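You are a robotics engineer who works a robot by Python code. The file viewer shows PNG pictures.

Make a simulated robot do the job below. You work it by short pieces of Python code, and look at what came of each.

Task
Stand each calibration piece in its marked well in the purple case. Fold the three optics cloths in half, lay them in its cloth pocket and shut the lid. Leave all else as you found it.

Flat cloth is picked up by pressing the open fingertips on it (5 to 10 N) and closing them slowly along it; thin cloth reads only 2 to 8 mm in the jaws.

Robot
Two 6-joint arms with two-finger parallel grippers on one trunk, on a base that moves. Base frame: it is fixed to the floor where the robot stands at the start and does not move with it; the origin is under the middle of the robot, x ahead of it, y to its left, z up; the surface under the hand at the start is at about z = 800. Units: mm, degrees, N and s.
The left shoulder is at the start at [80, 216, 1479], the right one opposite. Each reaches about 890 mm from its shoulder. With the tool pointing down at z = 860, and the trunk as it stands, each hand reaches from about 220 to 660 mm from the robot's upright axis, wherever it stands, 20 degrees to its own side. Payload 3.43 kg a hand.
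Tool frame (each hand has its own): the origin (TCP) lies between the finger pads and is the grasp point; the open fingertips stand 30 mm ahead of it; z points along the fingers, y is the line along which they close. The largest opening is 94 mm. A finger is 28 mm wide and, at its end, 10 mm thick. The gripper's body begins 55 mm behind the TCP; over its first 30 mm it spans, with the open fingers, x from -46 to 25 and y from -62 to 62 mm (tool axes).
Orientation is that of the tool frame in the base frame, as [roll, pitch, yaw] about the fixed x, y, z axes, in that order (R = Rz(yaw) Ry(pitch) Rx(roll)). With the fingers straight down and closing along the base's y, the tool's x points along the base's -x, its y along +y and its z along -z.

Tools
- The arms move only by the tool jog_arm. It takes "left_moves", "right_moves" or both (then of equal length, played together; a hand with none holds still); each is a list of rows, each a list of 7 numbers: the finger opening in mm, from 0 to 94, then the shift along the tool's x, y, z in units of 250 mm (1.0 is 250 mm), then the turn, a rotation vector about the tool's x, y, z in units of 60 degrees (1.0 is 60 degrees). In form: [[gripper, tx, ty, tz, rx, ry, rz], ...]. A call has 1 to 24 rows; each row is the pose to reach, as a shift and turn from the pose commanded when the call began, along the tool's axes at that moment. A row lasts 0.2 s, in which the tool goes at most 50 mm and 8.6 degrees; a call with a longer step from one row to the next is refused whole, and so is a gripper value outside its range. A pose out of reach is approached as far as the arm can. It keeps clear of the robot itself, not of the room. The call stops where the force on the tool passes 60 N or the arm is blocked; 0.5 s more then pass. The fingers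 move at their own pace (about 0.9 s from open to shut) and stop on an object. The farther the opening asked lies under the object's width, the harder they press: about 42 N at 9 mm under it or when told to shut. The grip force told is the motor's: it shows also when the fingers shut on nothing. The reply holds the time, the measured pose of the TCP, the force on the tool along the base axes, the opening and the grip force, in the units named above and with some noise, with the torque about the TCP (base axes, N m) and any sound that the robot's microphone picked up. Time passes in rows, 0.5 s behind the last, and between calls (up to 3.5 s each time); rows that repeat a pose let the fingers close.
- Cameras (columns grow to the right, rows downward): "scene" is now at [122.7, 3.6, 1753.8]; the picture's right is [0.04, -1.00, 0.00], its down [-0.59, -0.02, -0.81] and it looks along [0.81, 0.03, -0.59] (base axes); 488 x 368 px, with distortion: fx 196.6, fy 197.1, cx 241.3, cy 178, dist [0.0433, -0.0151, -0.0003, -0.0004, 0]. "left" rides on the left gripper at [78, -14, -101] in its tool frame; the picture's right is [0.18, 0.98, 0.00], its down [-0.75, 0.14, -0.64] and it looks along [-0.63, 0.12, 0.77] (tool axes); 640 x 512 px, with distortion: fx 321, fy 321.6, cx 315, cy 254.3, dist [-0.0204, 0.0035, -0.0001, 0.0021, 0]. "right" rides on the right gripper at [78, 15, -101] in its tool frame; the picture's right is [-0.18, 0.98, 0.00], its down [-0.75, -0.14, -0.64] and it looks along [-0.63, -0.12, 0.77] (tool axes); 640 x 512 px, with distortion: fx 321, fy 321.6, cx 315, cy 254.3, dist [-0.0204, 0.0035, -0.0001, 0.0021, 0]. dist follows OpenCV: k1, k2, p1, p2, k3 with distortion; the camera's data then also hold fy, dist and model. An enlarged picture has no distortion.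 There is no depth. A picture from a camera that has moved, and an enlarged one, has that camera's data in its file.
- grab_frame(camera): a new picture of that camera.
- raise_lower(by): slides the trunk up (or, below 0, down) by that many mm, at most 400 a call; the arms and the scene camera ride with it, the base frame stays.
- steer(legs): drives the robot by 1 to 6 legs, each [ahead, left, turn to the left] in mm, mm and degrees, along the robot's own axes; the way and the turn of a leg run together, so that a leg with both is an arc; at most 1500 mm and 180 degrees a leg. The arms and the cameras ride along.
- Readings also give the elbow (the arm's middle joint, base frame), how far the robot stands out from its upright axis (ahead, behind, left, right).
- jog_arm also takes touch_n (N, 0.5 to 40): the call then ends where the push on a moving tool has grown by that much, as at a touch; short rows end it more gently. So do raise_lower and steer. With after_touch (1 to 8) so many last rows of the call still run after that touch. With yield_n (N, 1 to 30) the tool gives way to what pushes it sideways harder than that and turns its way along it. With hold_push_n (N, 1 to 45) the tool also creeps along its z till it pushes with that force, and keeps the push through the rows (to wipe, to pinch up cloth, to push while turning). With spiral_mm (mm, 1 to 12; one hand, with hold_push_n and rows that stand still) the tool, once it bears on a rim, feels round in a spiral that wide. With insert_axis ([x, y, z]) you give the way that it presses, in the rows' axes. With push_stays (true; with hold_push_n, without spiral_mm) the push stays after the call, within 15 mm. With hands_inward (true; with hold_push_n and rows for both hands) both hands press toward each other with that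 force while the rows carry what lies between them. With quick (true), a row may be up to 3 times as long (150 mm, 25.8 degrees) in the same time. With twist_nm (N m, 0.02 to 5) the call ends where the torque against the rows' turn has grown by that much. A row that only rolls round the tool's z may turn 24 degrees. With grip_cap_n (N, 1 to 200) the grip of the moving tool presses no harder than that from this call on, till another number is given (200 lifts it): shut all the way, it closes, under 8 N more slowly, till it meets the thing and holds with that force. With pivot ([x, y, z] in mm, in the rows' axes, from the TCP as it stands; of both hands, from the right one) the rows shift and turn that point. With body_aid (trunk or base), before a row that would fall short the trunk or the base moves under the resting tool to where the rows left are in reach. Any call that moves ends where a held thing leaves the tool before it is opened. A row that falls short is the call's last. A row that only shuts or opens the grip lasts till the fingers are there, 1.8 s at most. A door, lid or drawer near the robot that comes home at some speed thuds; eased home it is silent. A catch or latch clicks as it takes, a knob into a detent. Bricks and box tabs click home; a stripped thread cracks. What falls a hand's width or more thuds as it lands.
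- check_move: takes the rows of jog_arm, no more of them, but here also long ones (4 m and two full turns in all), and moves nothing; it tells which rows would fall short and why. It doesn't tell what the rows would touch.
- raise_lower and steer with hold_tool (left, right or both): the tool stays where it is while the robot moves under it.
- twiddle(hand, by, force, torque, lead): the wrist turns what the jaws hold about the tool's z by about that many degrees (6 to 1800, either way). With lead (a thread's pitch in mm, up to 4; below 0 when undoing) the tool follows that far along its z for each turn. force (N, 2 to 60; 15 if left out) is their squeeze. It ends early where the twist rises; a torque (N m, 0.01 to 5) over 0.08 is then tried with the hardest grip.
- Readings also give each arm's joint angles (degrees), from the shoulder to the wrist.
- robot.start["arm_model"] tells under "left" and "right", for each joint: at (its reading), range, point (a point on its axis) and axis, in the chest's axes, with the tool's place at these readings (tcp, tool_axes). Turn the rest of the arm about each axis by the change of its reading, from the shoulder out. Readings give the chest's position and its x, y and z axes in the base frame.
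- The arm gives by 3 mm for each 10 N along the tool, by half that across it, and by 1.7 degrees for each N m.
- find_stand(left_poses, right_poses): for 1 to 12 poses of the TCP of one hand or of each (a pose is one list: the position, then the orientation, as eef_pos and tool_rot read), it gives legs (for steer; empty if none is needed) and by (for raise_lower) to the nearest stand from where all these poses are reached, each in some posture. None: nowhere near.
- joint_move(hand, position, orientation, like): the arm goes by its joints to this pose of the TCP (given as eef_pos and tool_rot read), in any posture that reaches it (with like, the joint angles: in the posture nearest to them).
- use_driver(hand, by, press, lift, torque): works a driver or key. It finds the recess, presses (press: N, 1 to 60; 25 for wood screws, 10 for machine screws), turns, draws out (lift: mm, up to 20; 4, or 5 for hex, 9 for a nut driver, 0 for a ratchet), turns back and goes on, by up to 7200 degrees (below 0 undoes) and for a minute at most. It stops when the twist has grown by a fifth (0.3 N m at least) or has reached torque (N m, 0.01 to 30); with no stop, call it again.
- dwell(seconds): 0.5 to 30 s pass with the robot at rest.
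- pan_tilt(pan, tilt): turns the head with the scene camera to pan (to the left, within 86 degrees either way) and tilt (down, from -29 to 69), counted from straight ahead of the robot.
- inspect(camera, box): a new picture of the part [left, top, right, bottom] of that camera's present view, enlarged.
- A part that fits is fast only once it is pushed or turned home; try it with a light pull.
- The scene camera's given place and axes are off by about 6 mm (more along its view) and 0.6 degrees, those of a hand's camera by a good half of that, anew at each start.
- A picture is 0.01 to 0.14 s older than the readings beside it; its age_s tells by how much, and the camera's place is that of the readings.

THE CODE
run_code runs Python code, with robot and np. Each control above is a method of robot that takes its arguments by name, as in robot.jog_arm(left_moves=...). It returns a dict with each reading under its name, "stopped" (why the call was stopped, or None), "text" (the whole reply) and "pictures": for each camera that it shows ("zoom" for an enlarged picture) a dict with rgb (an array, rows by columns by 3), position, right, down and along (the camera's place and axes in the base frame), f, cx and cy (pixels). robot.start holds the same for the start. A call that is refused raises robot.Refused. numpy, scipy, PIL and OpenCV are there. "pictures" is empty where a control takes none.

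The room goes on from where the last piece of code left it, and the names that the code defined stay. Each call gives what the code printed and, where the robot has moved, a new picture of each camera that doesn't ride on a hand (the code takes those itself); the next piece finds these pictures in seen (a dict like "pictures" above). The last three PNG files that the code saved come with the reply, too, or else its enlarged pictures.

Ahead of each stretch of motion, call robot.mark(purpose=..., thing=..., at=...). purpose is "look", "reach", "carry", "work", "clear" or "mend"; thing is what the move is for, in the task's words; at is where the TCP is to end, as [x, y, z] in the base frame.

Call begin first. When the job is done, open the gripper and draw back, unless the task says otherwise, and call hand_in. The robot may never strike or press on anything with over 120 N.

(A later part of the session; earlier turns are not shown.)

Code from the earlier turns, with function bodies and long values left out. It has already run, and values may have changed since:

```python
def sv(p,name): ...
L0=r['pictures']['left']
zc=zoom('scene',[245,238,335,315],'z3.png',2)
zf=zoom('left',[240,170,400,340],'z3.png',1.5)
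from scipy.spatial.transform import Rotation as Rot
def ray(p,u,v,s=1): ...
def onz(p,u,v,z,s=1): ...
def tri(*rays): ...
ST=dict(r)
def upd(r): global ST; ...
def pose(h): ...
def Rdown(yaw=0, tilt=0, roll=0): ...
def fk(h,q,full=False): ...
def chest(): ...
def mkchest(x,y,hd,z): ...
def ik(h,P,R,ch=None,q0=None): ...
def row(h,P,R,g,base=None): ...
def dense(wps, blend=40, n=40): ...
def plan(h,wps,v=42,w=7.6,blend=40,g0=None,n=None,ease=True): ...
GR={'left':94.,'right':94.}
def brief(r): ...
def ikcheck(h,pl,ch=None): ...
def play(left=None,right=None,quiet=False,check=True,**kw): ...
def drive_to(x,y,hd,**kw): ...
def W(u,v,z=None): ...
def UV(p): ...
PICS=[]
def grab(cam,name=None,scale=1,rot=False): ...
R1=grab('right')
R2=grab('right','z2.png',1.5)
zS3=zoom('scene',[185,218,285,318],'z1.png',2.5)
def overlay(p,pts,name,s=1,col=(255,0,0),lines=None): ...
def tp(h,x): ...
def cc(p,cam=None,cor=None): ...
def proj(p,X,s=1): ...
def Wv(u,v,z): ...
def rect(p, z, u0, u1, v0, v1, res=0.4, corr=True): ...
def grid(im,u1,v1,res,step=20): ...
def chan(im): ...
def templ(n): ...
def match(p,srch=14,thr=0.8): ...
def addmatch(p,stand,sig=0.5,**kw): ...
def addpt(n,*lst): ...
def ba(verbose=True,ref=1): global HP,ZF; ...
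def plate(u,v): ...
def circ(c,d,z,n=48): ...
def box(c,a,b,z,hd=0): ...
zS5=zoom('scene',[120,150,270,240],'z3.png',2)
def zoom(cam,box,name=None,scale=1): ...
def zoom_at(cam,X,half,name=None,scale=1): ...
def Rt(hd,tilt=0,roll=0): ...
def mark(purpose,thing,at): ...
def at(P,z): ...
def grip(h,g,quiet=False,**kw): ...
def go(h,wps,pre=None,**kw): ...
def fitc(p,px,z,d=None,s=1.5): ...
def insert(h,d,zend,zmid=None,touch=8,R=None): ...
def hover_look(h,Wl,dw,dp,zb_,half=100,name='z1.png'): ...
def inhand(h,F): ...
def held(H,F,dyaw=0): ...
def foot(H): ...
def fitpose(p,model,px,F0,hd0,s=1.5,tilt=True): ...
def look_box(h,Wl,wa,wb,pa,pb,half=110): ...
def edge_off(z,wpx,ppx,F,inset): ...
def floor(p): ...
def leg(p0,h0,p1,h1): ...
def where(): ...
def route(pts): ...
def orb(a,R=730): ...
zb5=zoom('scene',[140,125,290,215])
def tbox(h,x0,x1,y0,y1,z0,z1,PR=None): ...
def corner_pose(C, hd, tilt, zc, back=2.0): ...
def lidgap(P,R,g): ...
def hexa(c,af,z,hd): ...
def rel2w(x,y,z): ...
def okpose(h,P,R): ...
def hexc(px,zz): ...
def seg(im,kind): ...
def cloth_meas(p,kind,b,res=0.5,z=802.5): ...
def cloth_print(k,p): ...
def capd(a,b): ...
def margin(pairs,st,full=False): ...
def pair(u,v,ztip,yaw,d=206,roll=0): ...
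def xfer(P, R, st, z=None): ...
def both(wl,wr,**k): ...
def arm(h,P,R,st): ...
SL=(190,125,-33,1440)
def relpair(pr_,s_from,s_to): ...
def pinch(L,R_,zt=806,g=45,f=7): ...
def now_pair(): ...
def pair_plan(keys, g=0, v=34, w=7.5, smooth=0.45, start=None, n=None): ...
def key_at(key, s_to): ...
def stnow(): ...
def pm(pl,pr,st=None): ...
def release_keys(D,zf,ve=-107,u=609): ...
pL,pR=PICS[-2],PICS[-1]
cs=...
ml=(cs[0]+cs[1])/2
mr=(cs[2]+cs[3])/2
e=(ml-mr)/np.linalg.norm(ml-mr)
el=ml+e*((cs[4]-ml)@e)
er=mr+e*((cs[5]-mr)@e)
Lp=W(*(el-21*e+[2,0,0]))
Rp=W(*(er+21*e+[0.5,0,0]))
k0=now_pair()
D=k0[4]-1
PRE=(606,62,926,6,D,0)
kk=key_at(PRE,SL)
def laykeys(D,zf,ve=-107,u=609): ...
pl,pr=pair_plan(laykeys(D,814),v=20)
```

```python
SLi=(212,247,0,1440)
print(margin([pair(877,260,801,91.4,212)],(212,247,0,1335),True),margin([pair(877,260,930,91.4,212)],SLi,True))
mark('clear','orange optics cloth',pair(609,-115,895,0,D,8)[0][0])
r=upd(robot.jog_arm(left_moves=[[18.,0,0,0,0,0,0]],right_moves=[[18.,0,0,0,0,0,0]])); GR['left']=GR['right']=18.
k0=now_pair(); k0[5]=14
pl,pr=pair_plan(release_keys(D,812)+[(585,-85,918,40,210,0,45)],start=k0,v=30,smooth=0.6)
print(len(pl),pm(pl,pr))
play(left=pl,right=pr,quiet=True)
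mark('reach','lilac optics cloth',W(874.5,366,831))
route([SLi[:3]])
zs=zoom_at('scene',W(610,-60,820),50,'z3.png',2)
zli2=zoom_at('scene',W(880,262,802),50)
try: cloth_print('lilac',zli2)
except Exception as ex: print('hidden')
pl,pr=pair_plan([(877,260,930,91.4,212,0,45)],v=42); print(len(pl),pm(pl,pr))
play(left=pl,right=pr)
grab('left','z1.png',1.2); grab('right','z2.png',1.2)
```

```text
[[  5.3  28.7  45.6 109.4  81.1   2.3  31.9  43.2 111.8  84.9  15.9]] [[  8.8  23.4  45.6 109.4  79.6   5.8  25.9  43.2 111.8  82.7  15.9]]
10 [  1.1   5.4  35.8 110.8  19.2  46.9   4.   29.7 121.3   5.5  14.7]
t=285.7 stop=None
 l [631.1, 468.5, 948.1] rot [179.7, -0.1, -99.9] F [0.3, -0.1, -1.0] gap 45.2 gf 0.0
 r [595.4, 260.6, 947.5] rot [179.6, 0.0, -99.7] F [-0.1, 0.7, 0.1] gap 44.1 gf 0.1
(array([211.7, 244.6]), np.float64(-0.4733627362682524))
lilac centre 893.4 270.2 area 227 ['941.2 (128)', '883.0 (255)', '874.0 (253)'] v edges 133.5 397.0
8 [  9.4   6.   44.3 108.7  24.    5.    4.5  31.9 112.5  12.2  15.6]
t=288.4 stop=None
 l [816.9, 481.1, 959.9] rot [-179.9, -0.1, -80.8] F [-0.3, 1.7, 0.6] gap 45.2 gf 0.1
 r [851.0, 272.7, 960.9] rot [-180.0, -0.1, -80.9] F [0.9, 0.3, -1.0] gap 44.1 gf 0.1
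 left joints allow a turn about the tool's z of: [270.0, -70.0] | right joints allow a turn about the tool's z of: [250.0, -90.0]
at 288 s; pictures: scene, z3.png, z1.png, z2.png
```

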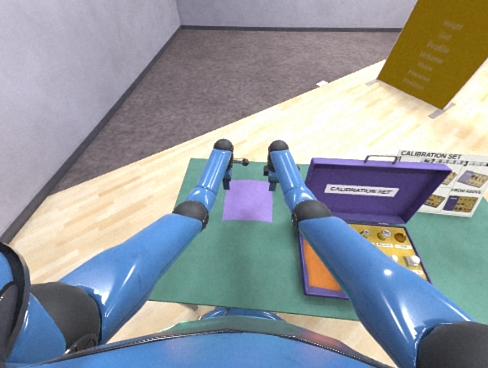

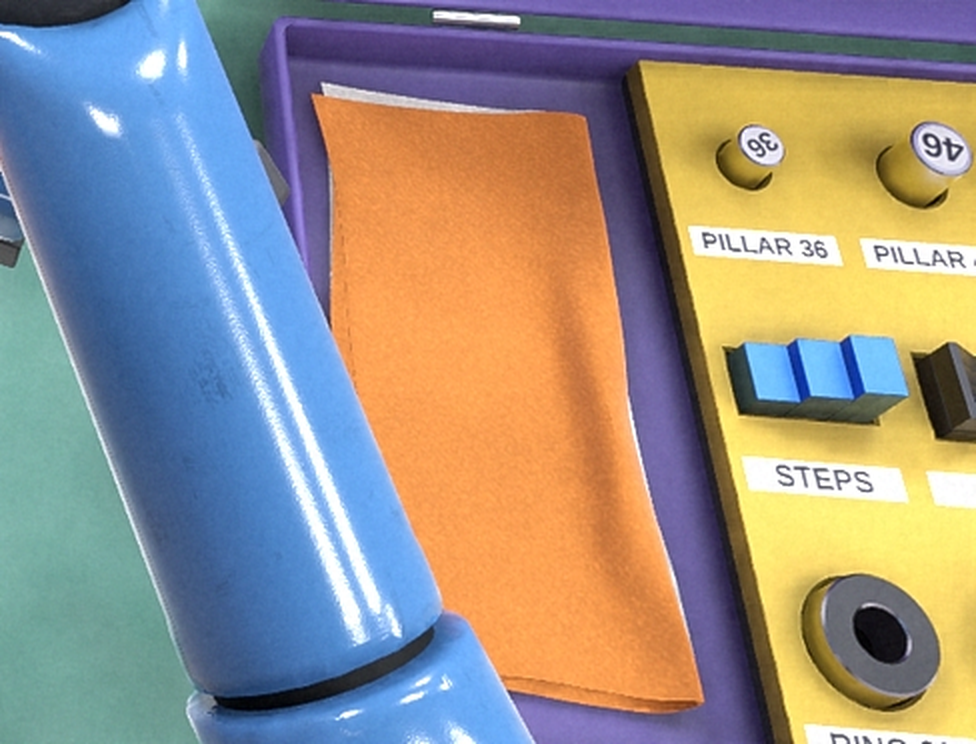

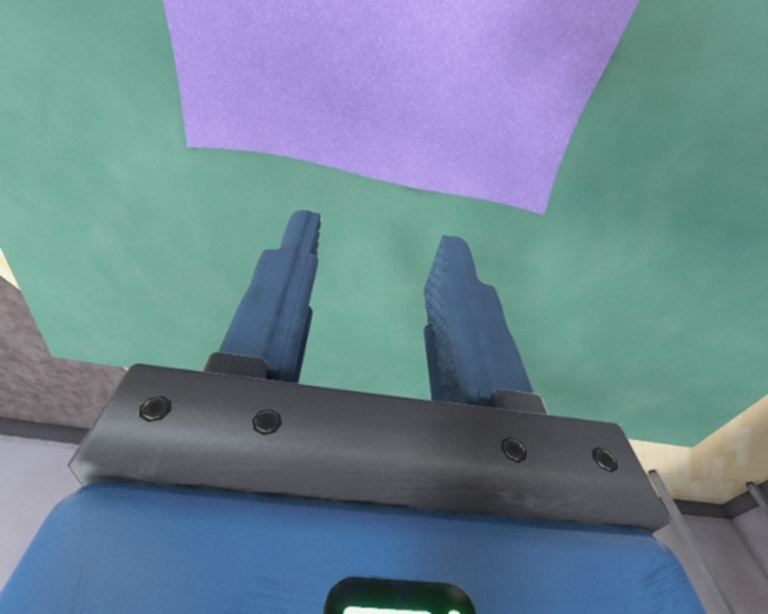

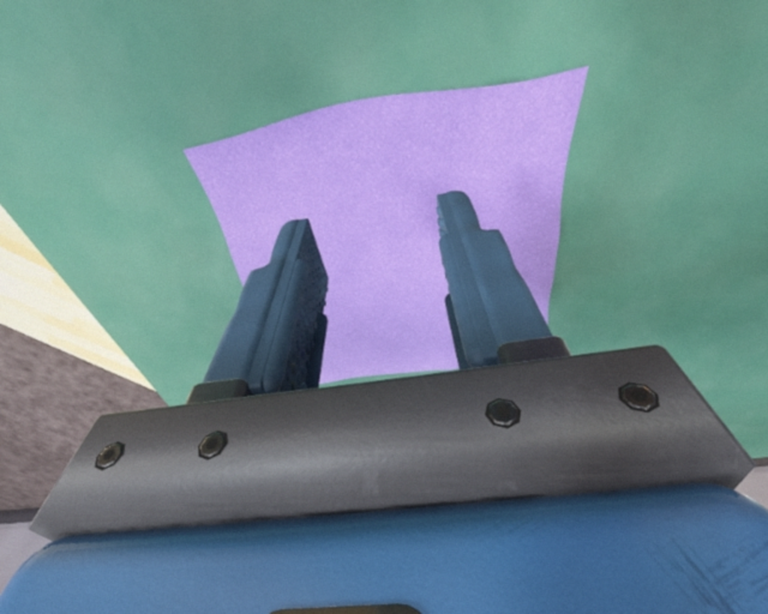

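```python
pL,pR=PICS[-2],PICS[-1]
cs=[UV(onz(cc(p),u,v,803,1.2)) for p,u,v in((pL,187,147),(pL,545,214),(pR,184,150),(pR,588,66),(pL,370,178),(pR,390,95))]; print(cs)
ml=(cs[0]+cs[1])/2; mr=(cs[2]+cs[3])/2; e=(ml-mr)/np.linalg.norm(ml-mr)
el=ml+e*((cs[4]-ml)@e); er=mr+e*((cs[5]-mr)@e); print(el,er)
Lp=W(*(el-21*e+[2,0,0])); Rp=W(*(er+21*e+[0.5,0,0])); print(UV(Lp),UV(Rp))
mark('reach','lilac optics cloth',at(Lp,832))
r=upd(robot.raise_lower(by=-100)); print(r['chest position'],now_pair())
pinch(Lp,Rp)
grab('left','z1.png',1.2); grab('right','z2.png',1.2)
```

```text
[array([995.7, 392.3, 803. ]), array([743.6, 386.3, 803. ]), array([1005.2,  142.7,  803. ]), array([755.4, 137.3, 803. ]), array([873.6, 387.5, 803. ]), array([869.3, 133.8, 803. ])]
[869.7 387.3 803. ] [880.5 134.3 803. ]
[872.6 366.3 803. ] [880.1 155.2 803. ]
[177.0, 270.9, 1340.0] [np.float64(876.2930915751126), np.float64(261.65057446912357), np.float64(830.7500685388673), np.float64(91.43172978607132), np.float64(211.38749648772034), 0.0]
t=291.1 stop=None
 l [816.0, 480.1, 835.8] rot [180.0, -0.1, -80.3] F [1.2, 0.4, 2.5] gap 45.2 gf 0.0
 r [851.8, 271.8, 835.8] rot [-180.0, -0.1, -80.4] F [-0.2, 0.2, 1.4] gap 44.1 gf 0.0
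 left joints allow a turn about the tool's z of: [270.0, -70.0] | right joints allow a turn about the tool's z of: [250.0, -90.0]
t=297.9 stop=None
 l [816.8, 479.9, 831.2] rot [-179.9, -0.1, -80.2] F [1.7, -1.0, 6.0] gap 1.9 gf 41.5
 r [851.6, 272.4, 831.3] rot [-179.7, 0.0, -80.5] F [-0.7, 2.7, 6.4] gap 1.9 gf 42.3
 left joints allow a turn about the tool's z of: [270.0, -70.0] | right joints allow a turn about the tool's z of: [250.0, -90.0]
at 298 s; pictures: scene, z1.png, z2.png
```

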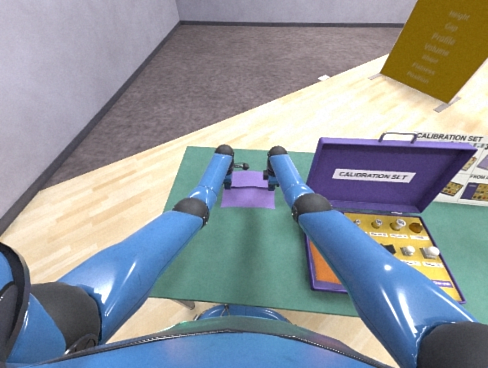

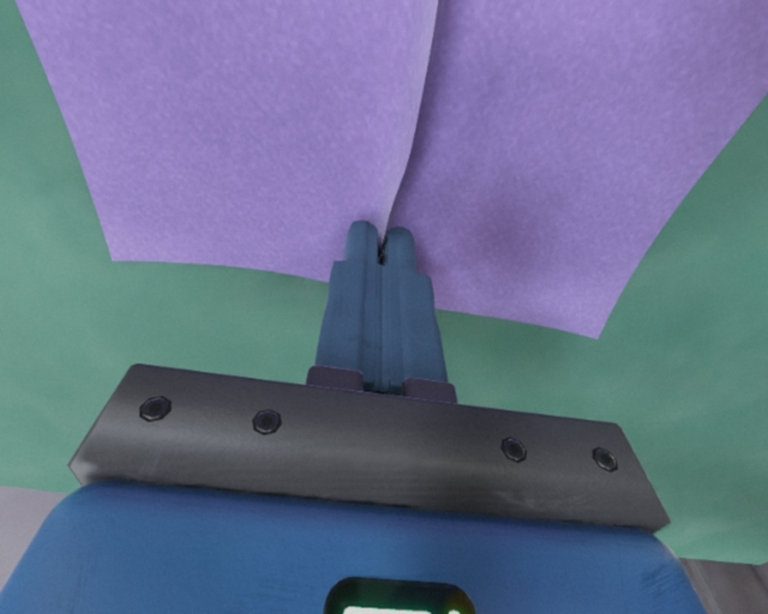

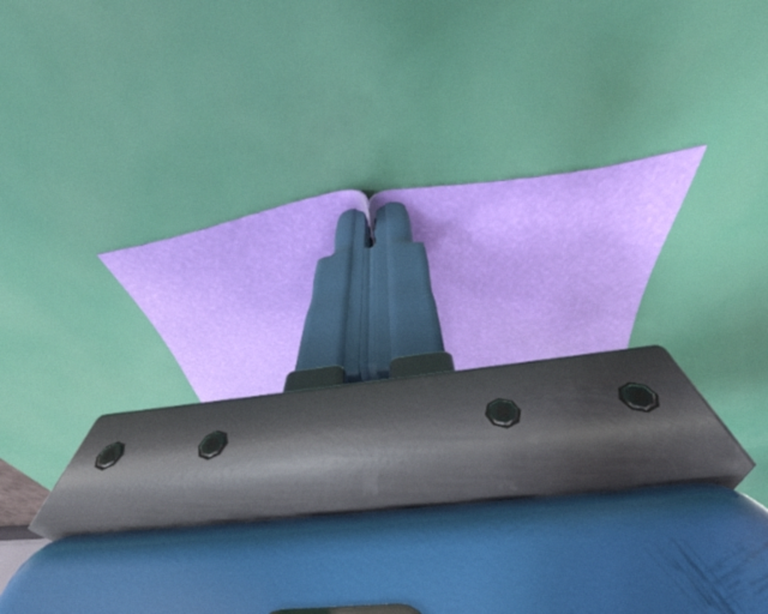

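```python
k0=now_pair(); D=k0[4]-1; PRE=(606,62,926,6,D,0)
mark('work','fold the lilac optics cloth in half',pair(k0[0],k0[1],901,k0[3])[0][0])
r=upd(robot.raise_lower(by=100)); brief(r)
kk=key_at(PRE,SL); k0=now_pair()
mark('carry','lilac optics cloth',pair(609,-107,825,0,D,14)[0][0])
pl,pr=pair_plan([(k0[0]-45,k0[1]+22,922,k0[3]-7,k0[4],0),kk],v=32,w=7,smooth=0.5); print(len(pl),pm(pl,pr))
play(left=pl,right=pr)
route([SL[:3]])
grab('left','z1.png',1.2); grab('right','z2.png',1.2)
print(now_pair())
```

```text
t=299.7 stop=None
 l [816.1, 479.9, 926.0] rot [179.9, 0.0, -80.1] F [0.7, 1.5, -1.9] gap 1.9 gf 41.8
 r [852.3, 272.1, 926.9] rot [-179.9, 0.0, -80.5] F [-0.2, 0.0, -0.1] gap 1.9 gf 41.8
15 [  8.3   3.2  46.7  96.4  15.    4.2   3.5  -0.5 113.4   5.4   4.1]
t=303.2 stop=None
 l [607.7, 568.0, 956.3] rot [-179.9, 0.0, -133.9] F [0.0, -1.6, -0.7] gap 1.9 gf 42.1
 r [462.0, 414.4, 956.6] rot [-180.0, 0.2, -133.7] F [0.3, 1.1, -1.1] gap 1.9 gf 42.0
 left joints allow a turn about the tool's z of: [200.0, -130.0] | right joints allow a turn about the tool's z of: [60.0, -180.0]
t=305.4 stop=None
 l [695.7, 174.4, 955.9] rot [-179.9, -0.1, -165.9] F [-1.2, -1.5, -1.4] gap 1.9 gf 41.9
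 r [490.3, 122.1, 956.6] rot [180.0, 0.2, -165.7] F [1.9, 1.4, -1.4] gap 1.9 gf 42.3
(array([190.8, 125.9]), np.float64(-32.58639359274356))
[np.float64(607.5454037077998), np.float64(67.43653447361157), np.float64(926.2501370776997), np.float64(6.571256641420907), np.float64(211.7966444830177), 0.0]
at 306 s; pictures: scene, z1.png, z2.png
```

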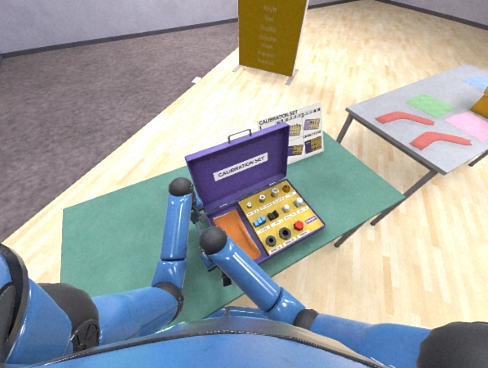

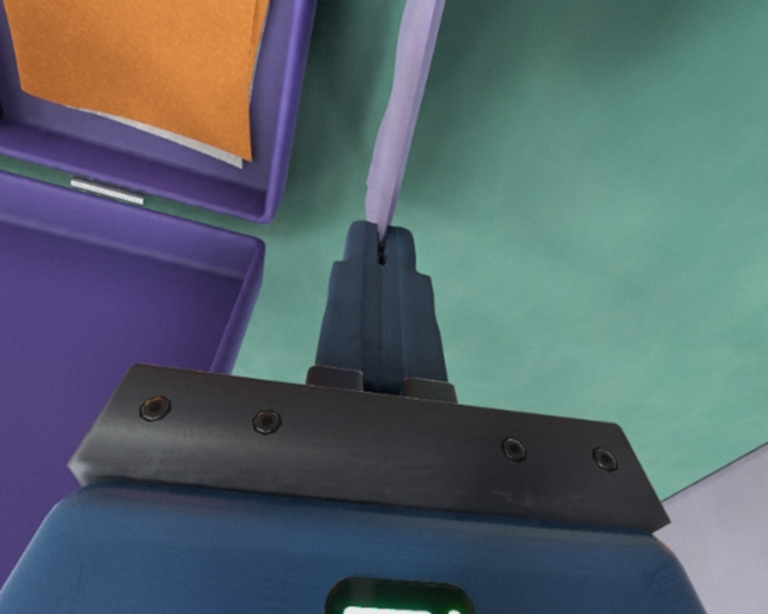

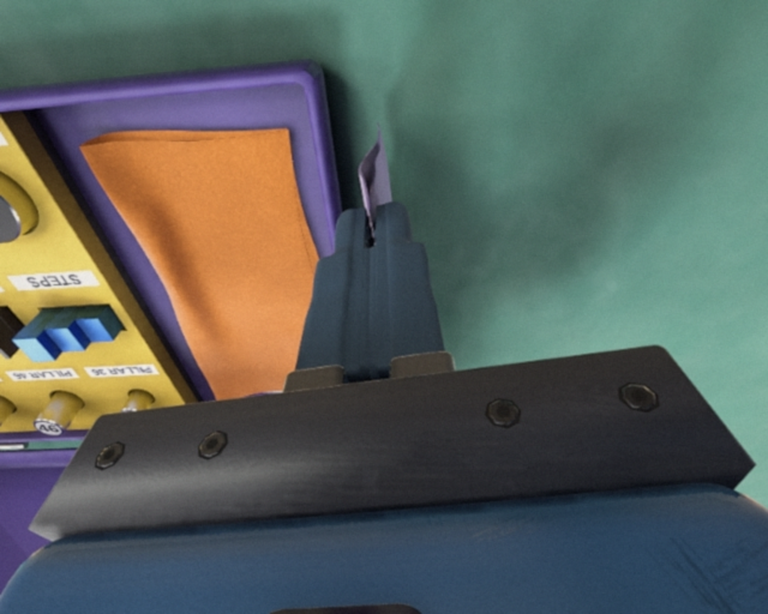

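```python
pR=PICS[-1]
X,e=tri(ray(cc(pR),81,146,1.2),ray(cc(zs),704,706,2)); print('orange fold corner',UV(X),e)
pl,pr=pair_plan(laykeys(D,821,ve=-109,u=610),v=20); print(len(pl),pm(pl,pr))
play(left=pl,right=pr)
grab('left','z1.png',1.2); grab('right','z2.png',1.2)
zs=zoom_at('scene',W(610,-50,820),60,'z3.png',2)
```

```text
orange fold corner [ 488.2 -123.   816.8] [0.6, 0.6]
13 [  3.    3.8  35.9  97.3  16.5  48.7   3.8   0.2 122.1   2.    4.7]
t=308.8 stop=None
 l [723.5, -20.5, 858.2] rot [165.8, 0.2, -172.2] F [0.2, 0.9, -1.4] gap 1.9 gf 42.1
 r [516.4, -48.8, 857.9] rot [166.1, 0.3, -172.3] F [-0.1, 1.0, 1.9] gap 1.9 gf 41.7
 left joints allow a turn about the tool's z of: [220.0, -110.0] | right joints allow a turn about the tool's z of: [180.0, -160.0]
at 309 s; pictures: scene, z1.png, z2.png, z3.png
```

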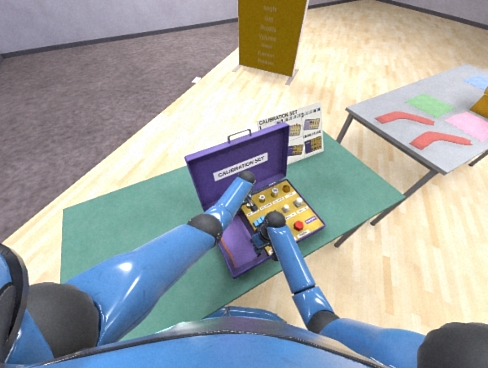

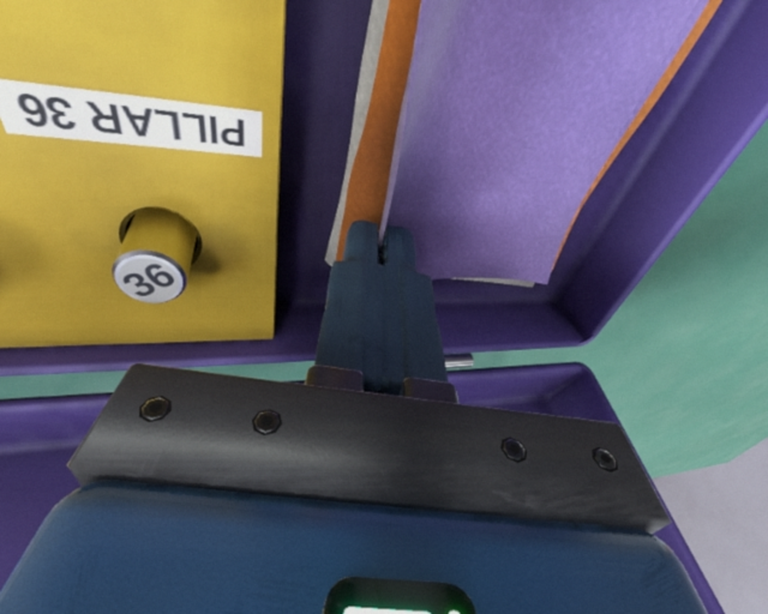

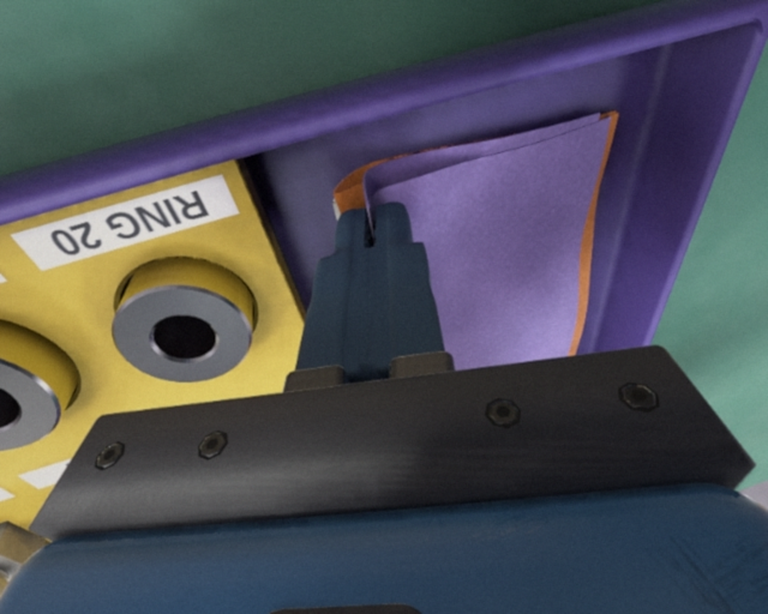

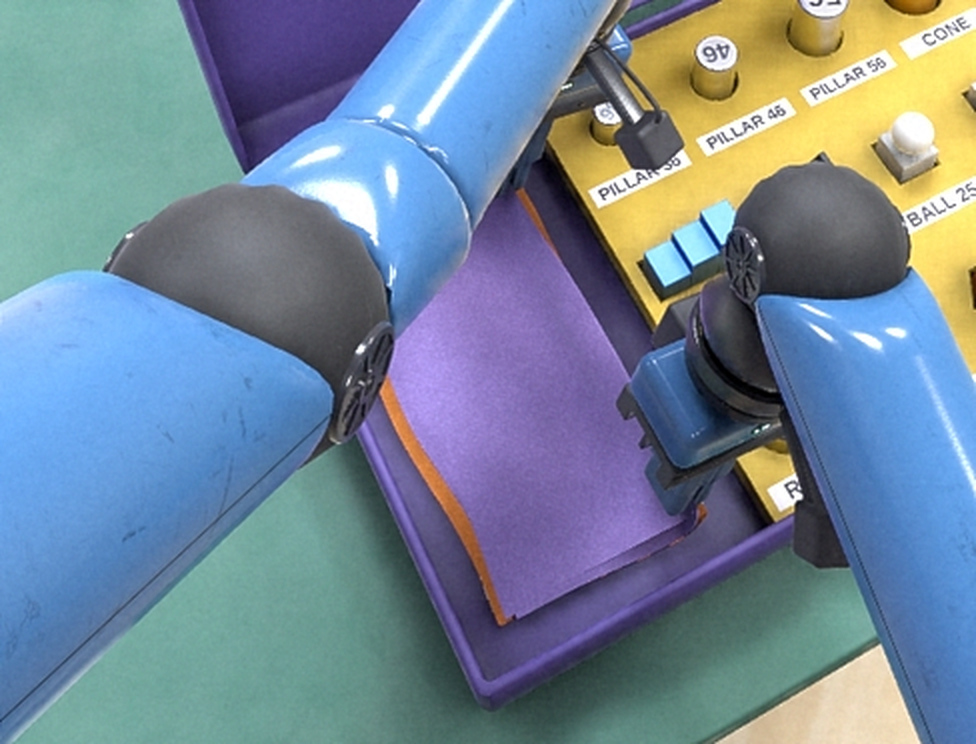

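```python
zh=zoom_at('scene',W(865,-217,1160),25,'z1.png',2)
for n,a,b in (('left leg base',(401,213),(544,284)),('right leg base',(579,195),(375,258)),('bar',(483,149),(455,240)),('lid top left rim',(51,276),(882,303)),('lid top left back',(72,231),(872,362)),('top right rim',(906,189),(92,188)),('top right back',(893,151),(68,245))):
    X,e=tri(ray(cc(zS5),*a,2),ray(cc(zb5),*b,2)); print(n,UV(X),e)
pL=PICS[-2]
zhg=zoom_at('left',W(767,-70,841),80,'z2.png',1.5)
for n,a,b in (('hinge left, its left end',(325,625),(L0,228,199,1)),):
    X,e=tri(ray(cc(zS5),*a,2),ray(cc(b[0]),*b[1:])); print(n,UV(X),e)
print(UV(tri(ray(cc(zS5),325,625,2),ray(cc(pL),473,361,1.2),ray(cc(zf),58,132,1.5))[0]))
print(UV(tri(ray(cc(zS3),683,64,2.5),ray(cc(R2),847,396,1.5),ray(cc(R1),792,324,1.5),ray(cc(zc),566,34,2))[0]))
```

```text
left leg base [ 858.9 -164.3 1141.5] [0.3, 0.3]
right leg base [ 858.  -265.3 1141.7] [0.6, 0.6]
bar [ 867.6 -213.2 1174.5] [3.7, 3.7]
lid top left rim [ 837.3   23.3 1142.2] [1.0, 1.0]
lid top left back [ 876.9   22.7 1136.8] [0.7, 0.7]
top right rim [ 834.5 -453.2 1142. ] [0.4, 0.4]
top right back [ 875.2 -453.  1133.5] [2.0, 2.0]
hinge left, its left end [773.1 -50.1 837.1] [0.8, 0.8]
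[770.2 -50.7 842.2]
[ 755.5 -374.3  857.7]
at 309 s; pictures: z1.png, z2.png
```

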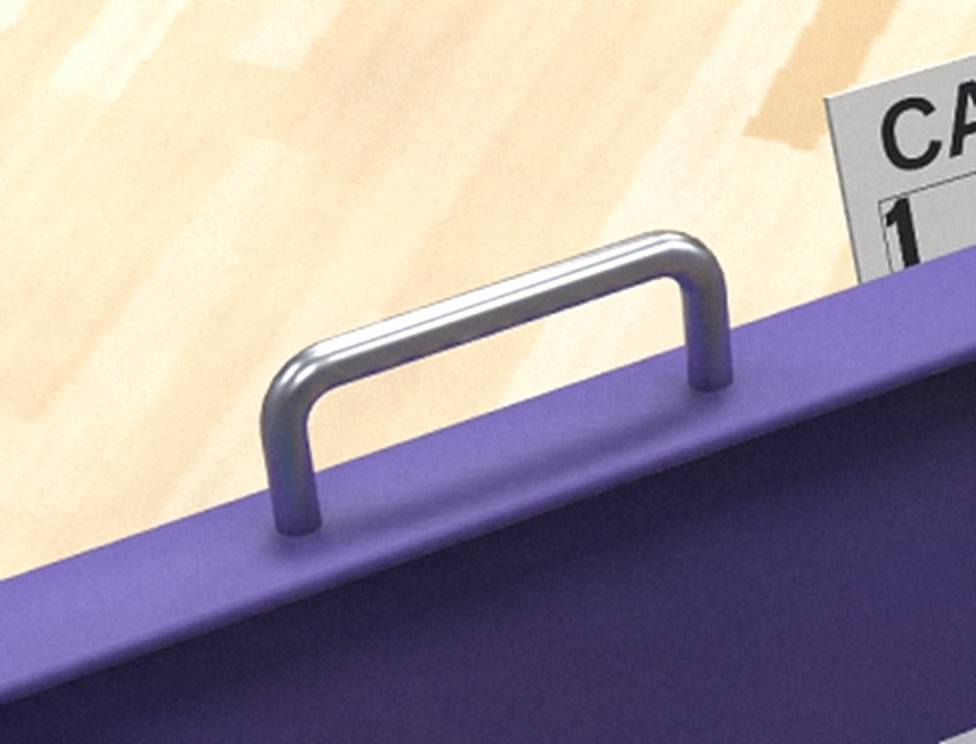

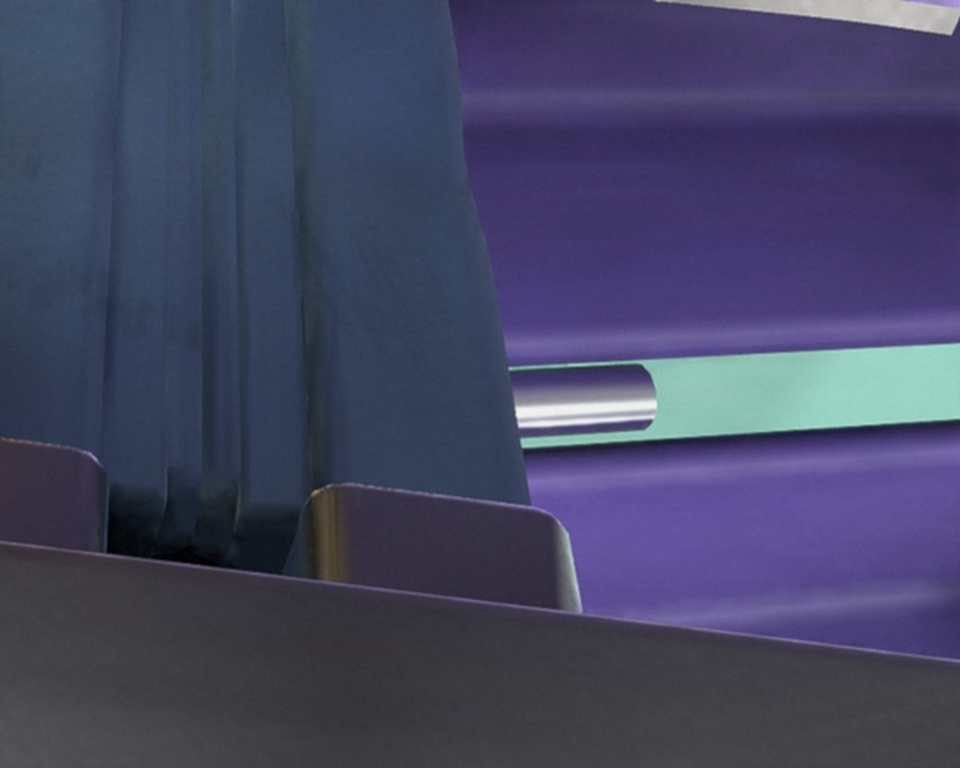

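```python
HU,HZ=769.,841.5; BAR=np.array([865.8,-214.8,1174.]); RB_=np.hypot(BAR[0]-HU,BAR[2]-HZ); A0=np.degrees(np.arctan2(BAR[2]-HZ,-(BAR[0]-HU))); A1=A0-102.6
def Rlid(t,sg): return Rt(-0.3,t)@Rot.from_euler('z',90*sg,degrees=True).as_matrix()
def lidpose(a,sg,back=0):
    t=35+10*(A0-a)/(A0-A1); R=Rlid(t,sg); b=W(HU-RB_*np.cos(np.radians(a)),BAR[1],HZ+RB_*np.sin(np.radians(a)))
    return b-(12+back)*R[:,2],R
print(RB_,A0,A1)
for sg in(1,-1):
    q=None; print('sg',sg,'camera side',UV(Rlid(35,sg)[:,0]))
    for a in np.linspace(A0,A1,7):
        P,R=lidpose(a,sg); q,e=ik('right',P,R,None,q); print(round(a),UV(P),q,round(e,1),np.round(arm('right',P,R,stnow())['m'],1))
    ps=[lidpose(A0,sg,40)]+[lidpose(a,sg) for a in np.linspace(A0,A1,9)]+[lidpose(A1,sg,55)]
    print(robot.check_move(right_moves=[row('right',W(560,-190,1020),Rt(-35*sg,20),20)]+[row('right',P,R,20) for P,R in ps])['text'])
```

```text
346.3040427139135 106.2317474185726 3.6317474185726013
sg 1 camera side [ 0.  1. -0.]
106 [ 858.9 -214.8 1183.8] [-21.7  52.    0.   64.1   6.1 -81.6  80.4] 0.0 [ 20.4  32.5  33.3 121.7  85.5]
89 [ 756.6 -214.8 1197.4] [-19.4  37.    0.   96.    7.7 -97.   80.6] 0.0 [ 55.5  17.1  35.6 119.4  67.9]
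72 [ 654.7 -214.8 1180.3] [ -16.    22.4    0.   118.3   10.3 -103.4   79.5] 0.0 [ 87.9  10.7  39.1 115.9  45.3]
55 [ 562.3 -214.8 1134.1] [-10.8   5.    0.  132.5  13.8 -99.3  75.5] 0.0 [111.2  14.7  44.2 110.8  12.6]
38 [ 487.5 -214.8 1062.9] [ -3.8 -13.8   0.  135.9  18.6 -84.4  66. ] 0.0 [117.   29.6  51.3 103.7  11.6]
21 [ 436.9 -214.8  972.8] [  4.2 -26.2   0.  127.2  26.5 -66.2  50.4] 0.0 [102.3  47.8  59.2  95.8   7.5]
4 [ 414.9 -214.8  871.9] [  9.4 -27.9   0.  109.1  37.2 -51.   32.2] 0.0 [73.9 63.  64.4 90.6  3.2]
right hand would fall short: row 2, 3, 4, 5, 12 (row 2: the arm would meet the other arm; short by 215.0 mm and 40.0 degrees; no clear posture reaches the last pose from here; it does with the base -100.0 mm ahead and 0.0 to the left; it does with the tool turned by [-2.0, 15.0, 0.0] degrees about the base axes; with body_aid the robot looks for a place from which the rows are in reach)
sg -1 camera side [-0. -1. -0.]
106 [ 858.9 -214.8 1183.8] [-21.7  52.    0.   64.1   6.1 -81.6 -99.6] 0.0 [ 20.4  32.5  33.3 121.7  85.5]
89 [ 756.6 -214.8 1197.4] [-19.4  37.    0.   96.    7.7 -97.  -99.4] 0.0 [ 55.5  17.1  35.6 119.4  67.9]
72 [ 654.7 -214.8 1180.3] [ -16.    22.4    0.   118.3   10.3 -103.4 -100.5] 0.0 [ 87.9  10.7  39.1 115.9  45.3]
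55 [ 562.3 -214.8 1134.1] [ -10.8    5.     0.   132.5   13.8  -99.3 -104.5] 0.0 [111.2  14.7  44.2 110.8  12.6]
38 [ 487.5 -214.8 1062.9] [  -3.8  -13.8    0.   135.9   18.6  -84.4 -114. ] 0.0 [117.   29.6  51.3 103.7  11.6]
21 [ 436.9 -214.8  972.8] [   4.2  -26.2    0.   127.2   26.4  -66.2 -129.6] 0.0 [102.3  47.8  59.2  95.8   7.5]
4 [ 414.9 -214.8  871.9] [   9.4  -27.9    0.   109.1   37.2  -51.  -147.7] 0.0 [73.9 63.  64.4 90.6  3.2]
right hand would fall short: row 2, 3, 4, 5, 12 (row 2: the arm would meet the other arm; short by 224.0 mm and 41.0 degrees; no clear posture reaches the last pose from here; it does with the base -100.0 mm ahead and 0.0 to the left; it does with the tool turned by [-11.0, -1.0, -11.0] degrees about the base axes; with body_aid the robot looks for a place from which the rows are in reach)
at 309 s; pictures: scene
```

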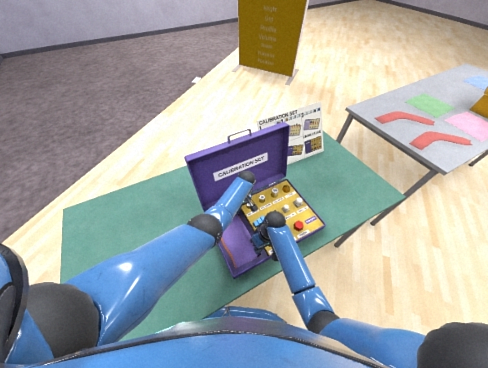

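```python
mark('clear','lilac optics cloth',pair(610,-115,895,0,D,8)[0][0])
r=upd(robot.jog_arm(left_moves=[[18.,0,0,0,0,0,0]],right_moves=[[18.,0,0,0,0,0,0]])); GR['left']=GR['right']=18.
rk=[pair(*k[:6]) for k in release_keys(D,819,ve=-109,u=610)]
pre=lidpose(A0,1,42)
pl1=plan('left',[(*rk[0][0],18),(*rk[1][0],20),(*rk[2][0],24)],n=5,blend=10,ease=False)
pr1=plan('right',[(*rk[0][1],18),(*rk[1][1],20),(*rk[2][1],24)],n=5,blend=10,ease=False)
def plan_from(h,s,wps,**k):
    global ST
    keep=ST; ST=dict(ST); ST[h+'_eef_pos']=list(s[0]); ST[h+'_tool_rot']=list(Rot.from_matrix(s[1]).as_euler('xyz',degrees=True))
    try: return plan(h,wps,g0=s[2],**k)
    finally: ST=keep
pr2=plan_from('right',pr1[-1],[(W(560,-190,1010),Rt(-0.3,17)@Rot.from_euler('z',30,degrees=True).as_matrix(),24),(W(720,-215,1195),Rlid(35,1)@Rot.from_euler('z',-15,degrees=True).as_matrix(),24),(*pre,23)],v=42,w=8,blend=[60,60])
pl2=plan_from('left',pl1[-1],[(W(690,0,950),Rt(-5),40),(W(640,240,950),Rt(-20),60)],v=46,blend=60)
pl=pl1+pl2; pr=pr1+pr2; pl=pl+[pl[-1]]*(len(pr)-len(pl))
print(len(pl),pm(pl,pr))
print(min((UV(P+R@np.array([0,s*24,30.]))[2]-1142) for P,R,g in pr if UV(P+R@np.array([0,0,30.]))[0]>800 for s in(1,-1)))
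mark('reach','lid handle',lidpose(A0,1)[0])
play(left=pl,right=pr)
zs=zoom_at('scene',W(610,-200,820),75,'z3.png',2)
z=zoom_at('right',W(*BAR),130)
ln=[np.array([W(BAR[0],v,BAR[2]) for v in(-255,-175)]),np.array([W(858.5,-164.3,1141.6),W(BAR[0],-164.3,BAR[2])]),np.array([W(858.5,-265.3,1141.6),W(BAR[0],-265.3,BAR[2])])]
overlay(cc(z),None,'z1.png',1.5,lines=ln)
```

```text
20 [  1.2   2.9  34.9  72.8   4.   29.6   7.6  30.4 117.5   5.4  12.7]
30.61298811409756
t=314.3 stop=None
 l [603.0, 323.7, 949.6] rot [-179.9, -0.3, 167.6] F [2.5, -1.1, 1.3] gap 60.0 gf 0.0
 r [854.4, -100.0, 1220.6] rot [144.8, -0.1, 97.4] F [0.6, -0.9, 0.2] gap 23.2 gf 0.1
 left joints allow a turn about the tool's z of: [150.0, -180.0] | right joints allow a turn about the tool's z of: [90.0, -250.0]
at 314 s; pictures: scene, z3.png, z1.png
```

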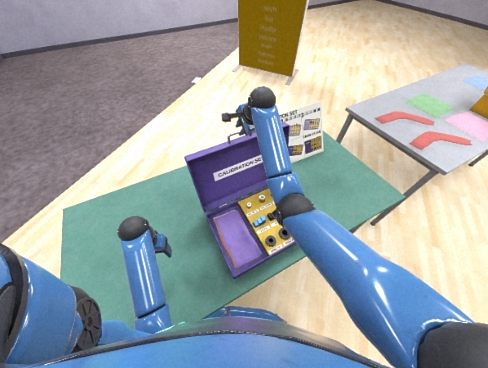

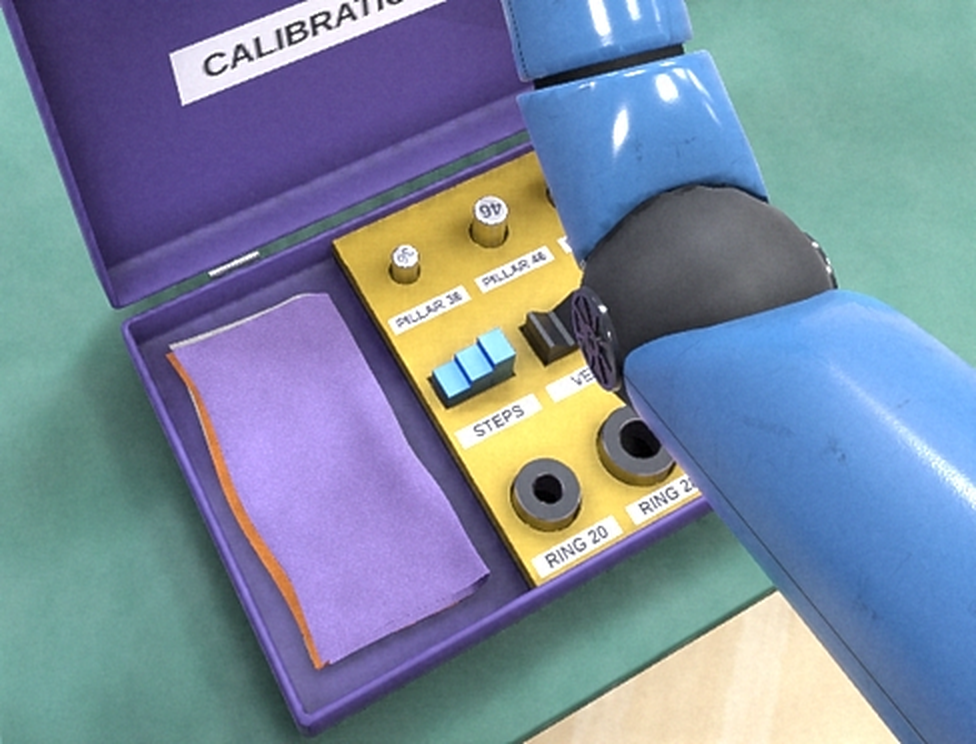

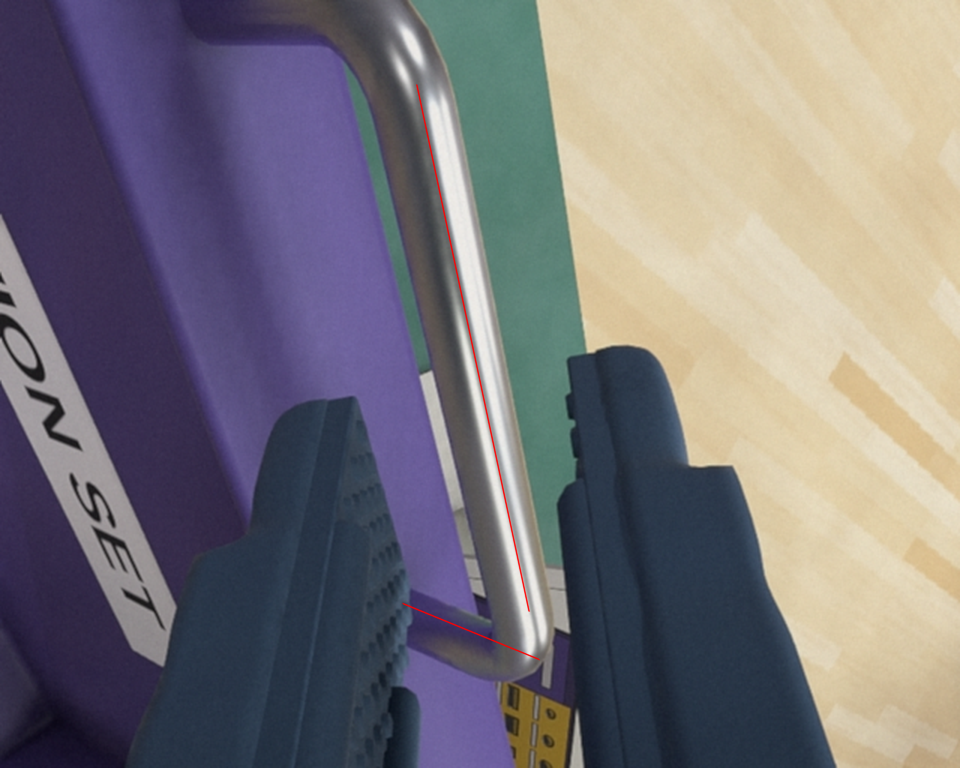

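```python
P0,R0_=lidpose(A0,1); P0=P0-0.8*R0_[:,1]
r=go('right',[(P0,R0_,23)],v=14,touch_n=8)
assert r['stopped'] is None
r=grip('right',0,grip_cap_n=14)
z=zoom_at('right',W(*BAR),150,'z1.png',1.5)
zh=zoom_at('scene',W(865,-217,1170),30,'z2.png',2)
```

```text
t=316.6 stop=None
 l [603.1, 323.7, 949.6] rot [-179.9, -0.3, 167.6] F [2.5, -1.1, 1.2] gap 60.0 gf 0.1
 r [879.6, -98.7, 1182.4] rot [144.8, 0.0, 97.5] F [0.8, 0.2, 0.6] gap 23.2 gf 0.1
 right joints allow a turn about the tool's z of: [90.0, -250.0]
t=318.2 stop=None
 l [603.0, 323.7, 949.7] rot [-179.9, -0.3, 167.6] F [2.5, -0.9, 1.2] gap 60.0 gf 0.1
 r [879.5, -98.6, 1182.0] rot [144.8, -0.2, 97.2] F [-0.6, 0.9, -0.3] gap 9.9 gf 16.5
 right joints allow a turn about the tool's z of: [90.0, -250.0]
at 318 s; pictures: scene, z1.png, z2.png
```

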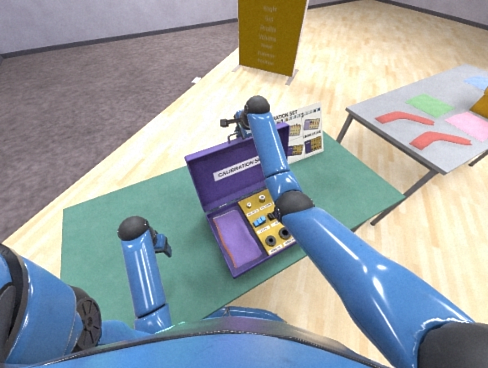

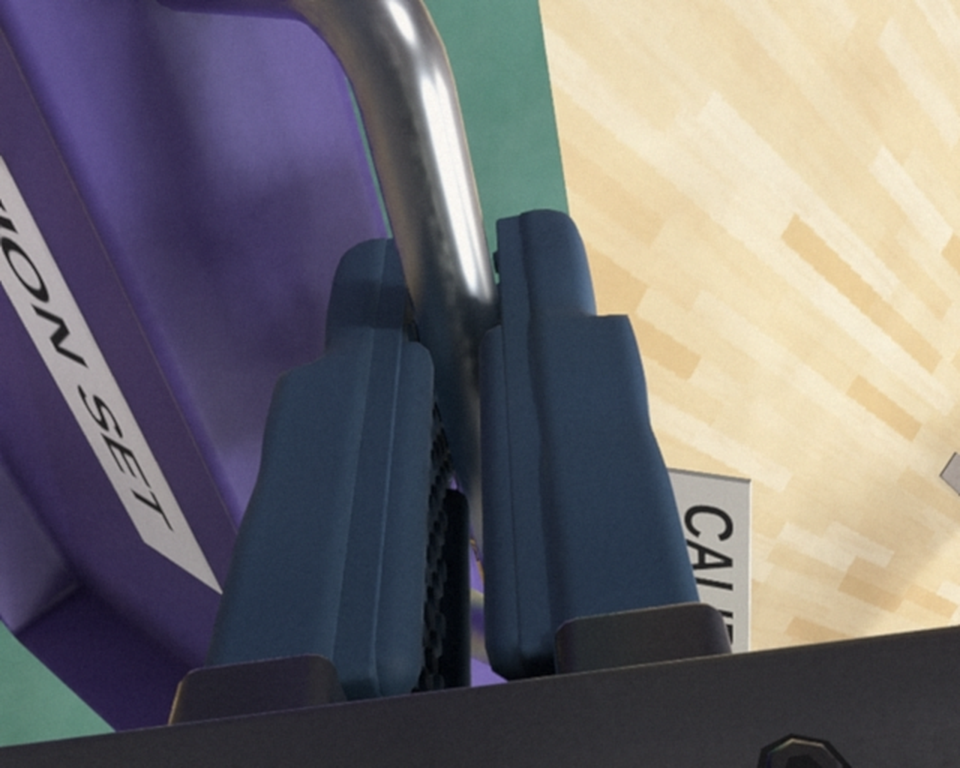

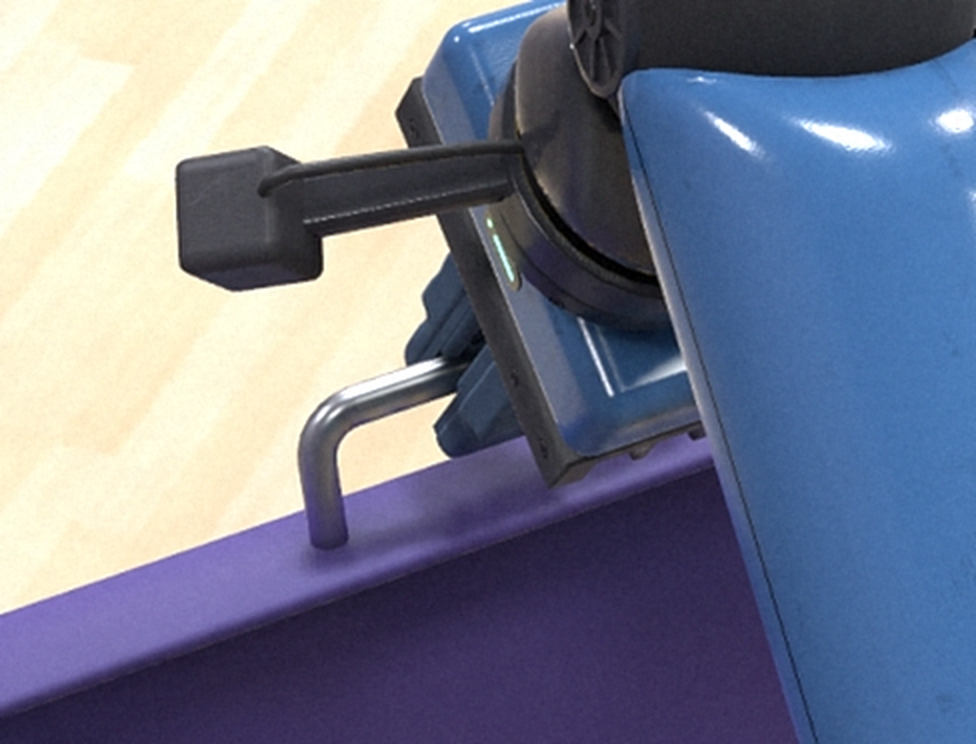

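```python
def arc(a_from,a_to,step=5.5,ease0=True,ease1=True):
    N=int(np.ceil(abs(a_to-a_from)/step+1.3)); st=np.ones(N)
    if ease0: st[0]=.5
    if ease1: st[-1]=.4; st[-2]=.75
    return [(*lidpose(a,1),0.) for a in a_from+(a_to-a_from)*np.cumsum(st)/st.sum()]
mark('work','shut the lid',lidpose(A1,1)[0])
r=play(right=arc(A0,78))
z2_=zoom('right',[165,74,465,314],'z1.png',1.5)
zh=zoom_at('scene',tp('right',[0,0,12]),35,'z2.png',2)
P,R=pose('right'); print(UV(P+12*R[:,2]),r['right_wrist_torque'])
```

```text
t=320.0 stop=None
 l [604.0, 324.0, 949.3] rot [-179.9, -0.3, 167.6] F [2.6, 0.2, -1.6] gap 60.0 gf 0.1
 r [713.6, -120.3, 1188.7] rot [142.3, -0.1, 97.4] F [3.5, 2.4, -9.1] gap 9.9 gf 16.9
 right joints allow a turn about the tool's z of: [90.0, -250.0]
[ 698.4 -214.8 1179.2] [0.01, 0.08, -0.16]
at 320 s; pictures: scene, z1.png, z2.png
```

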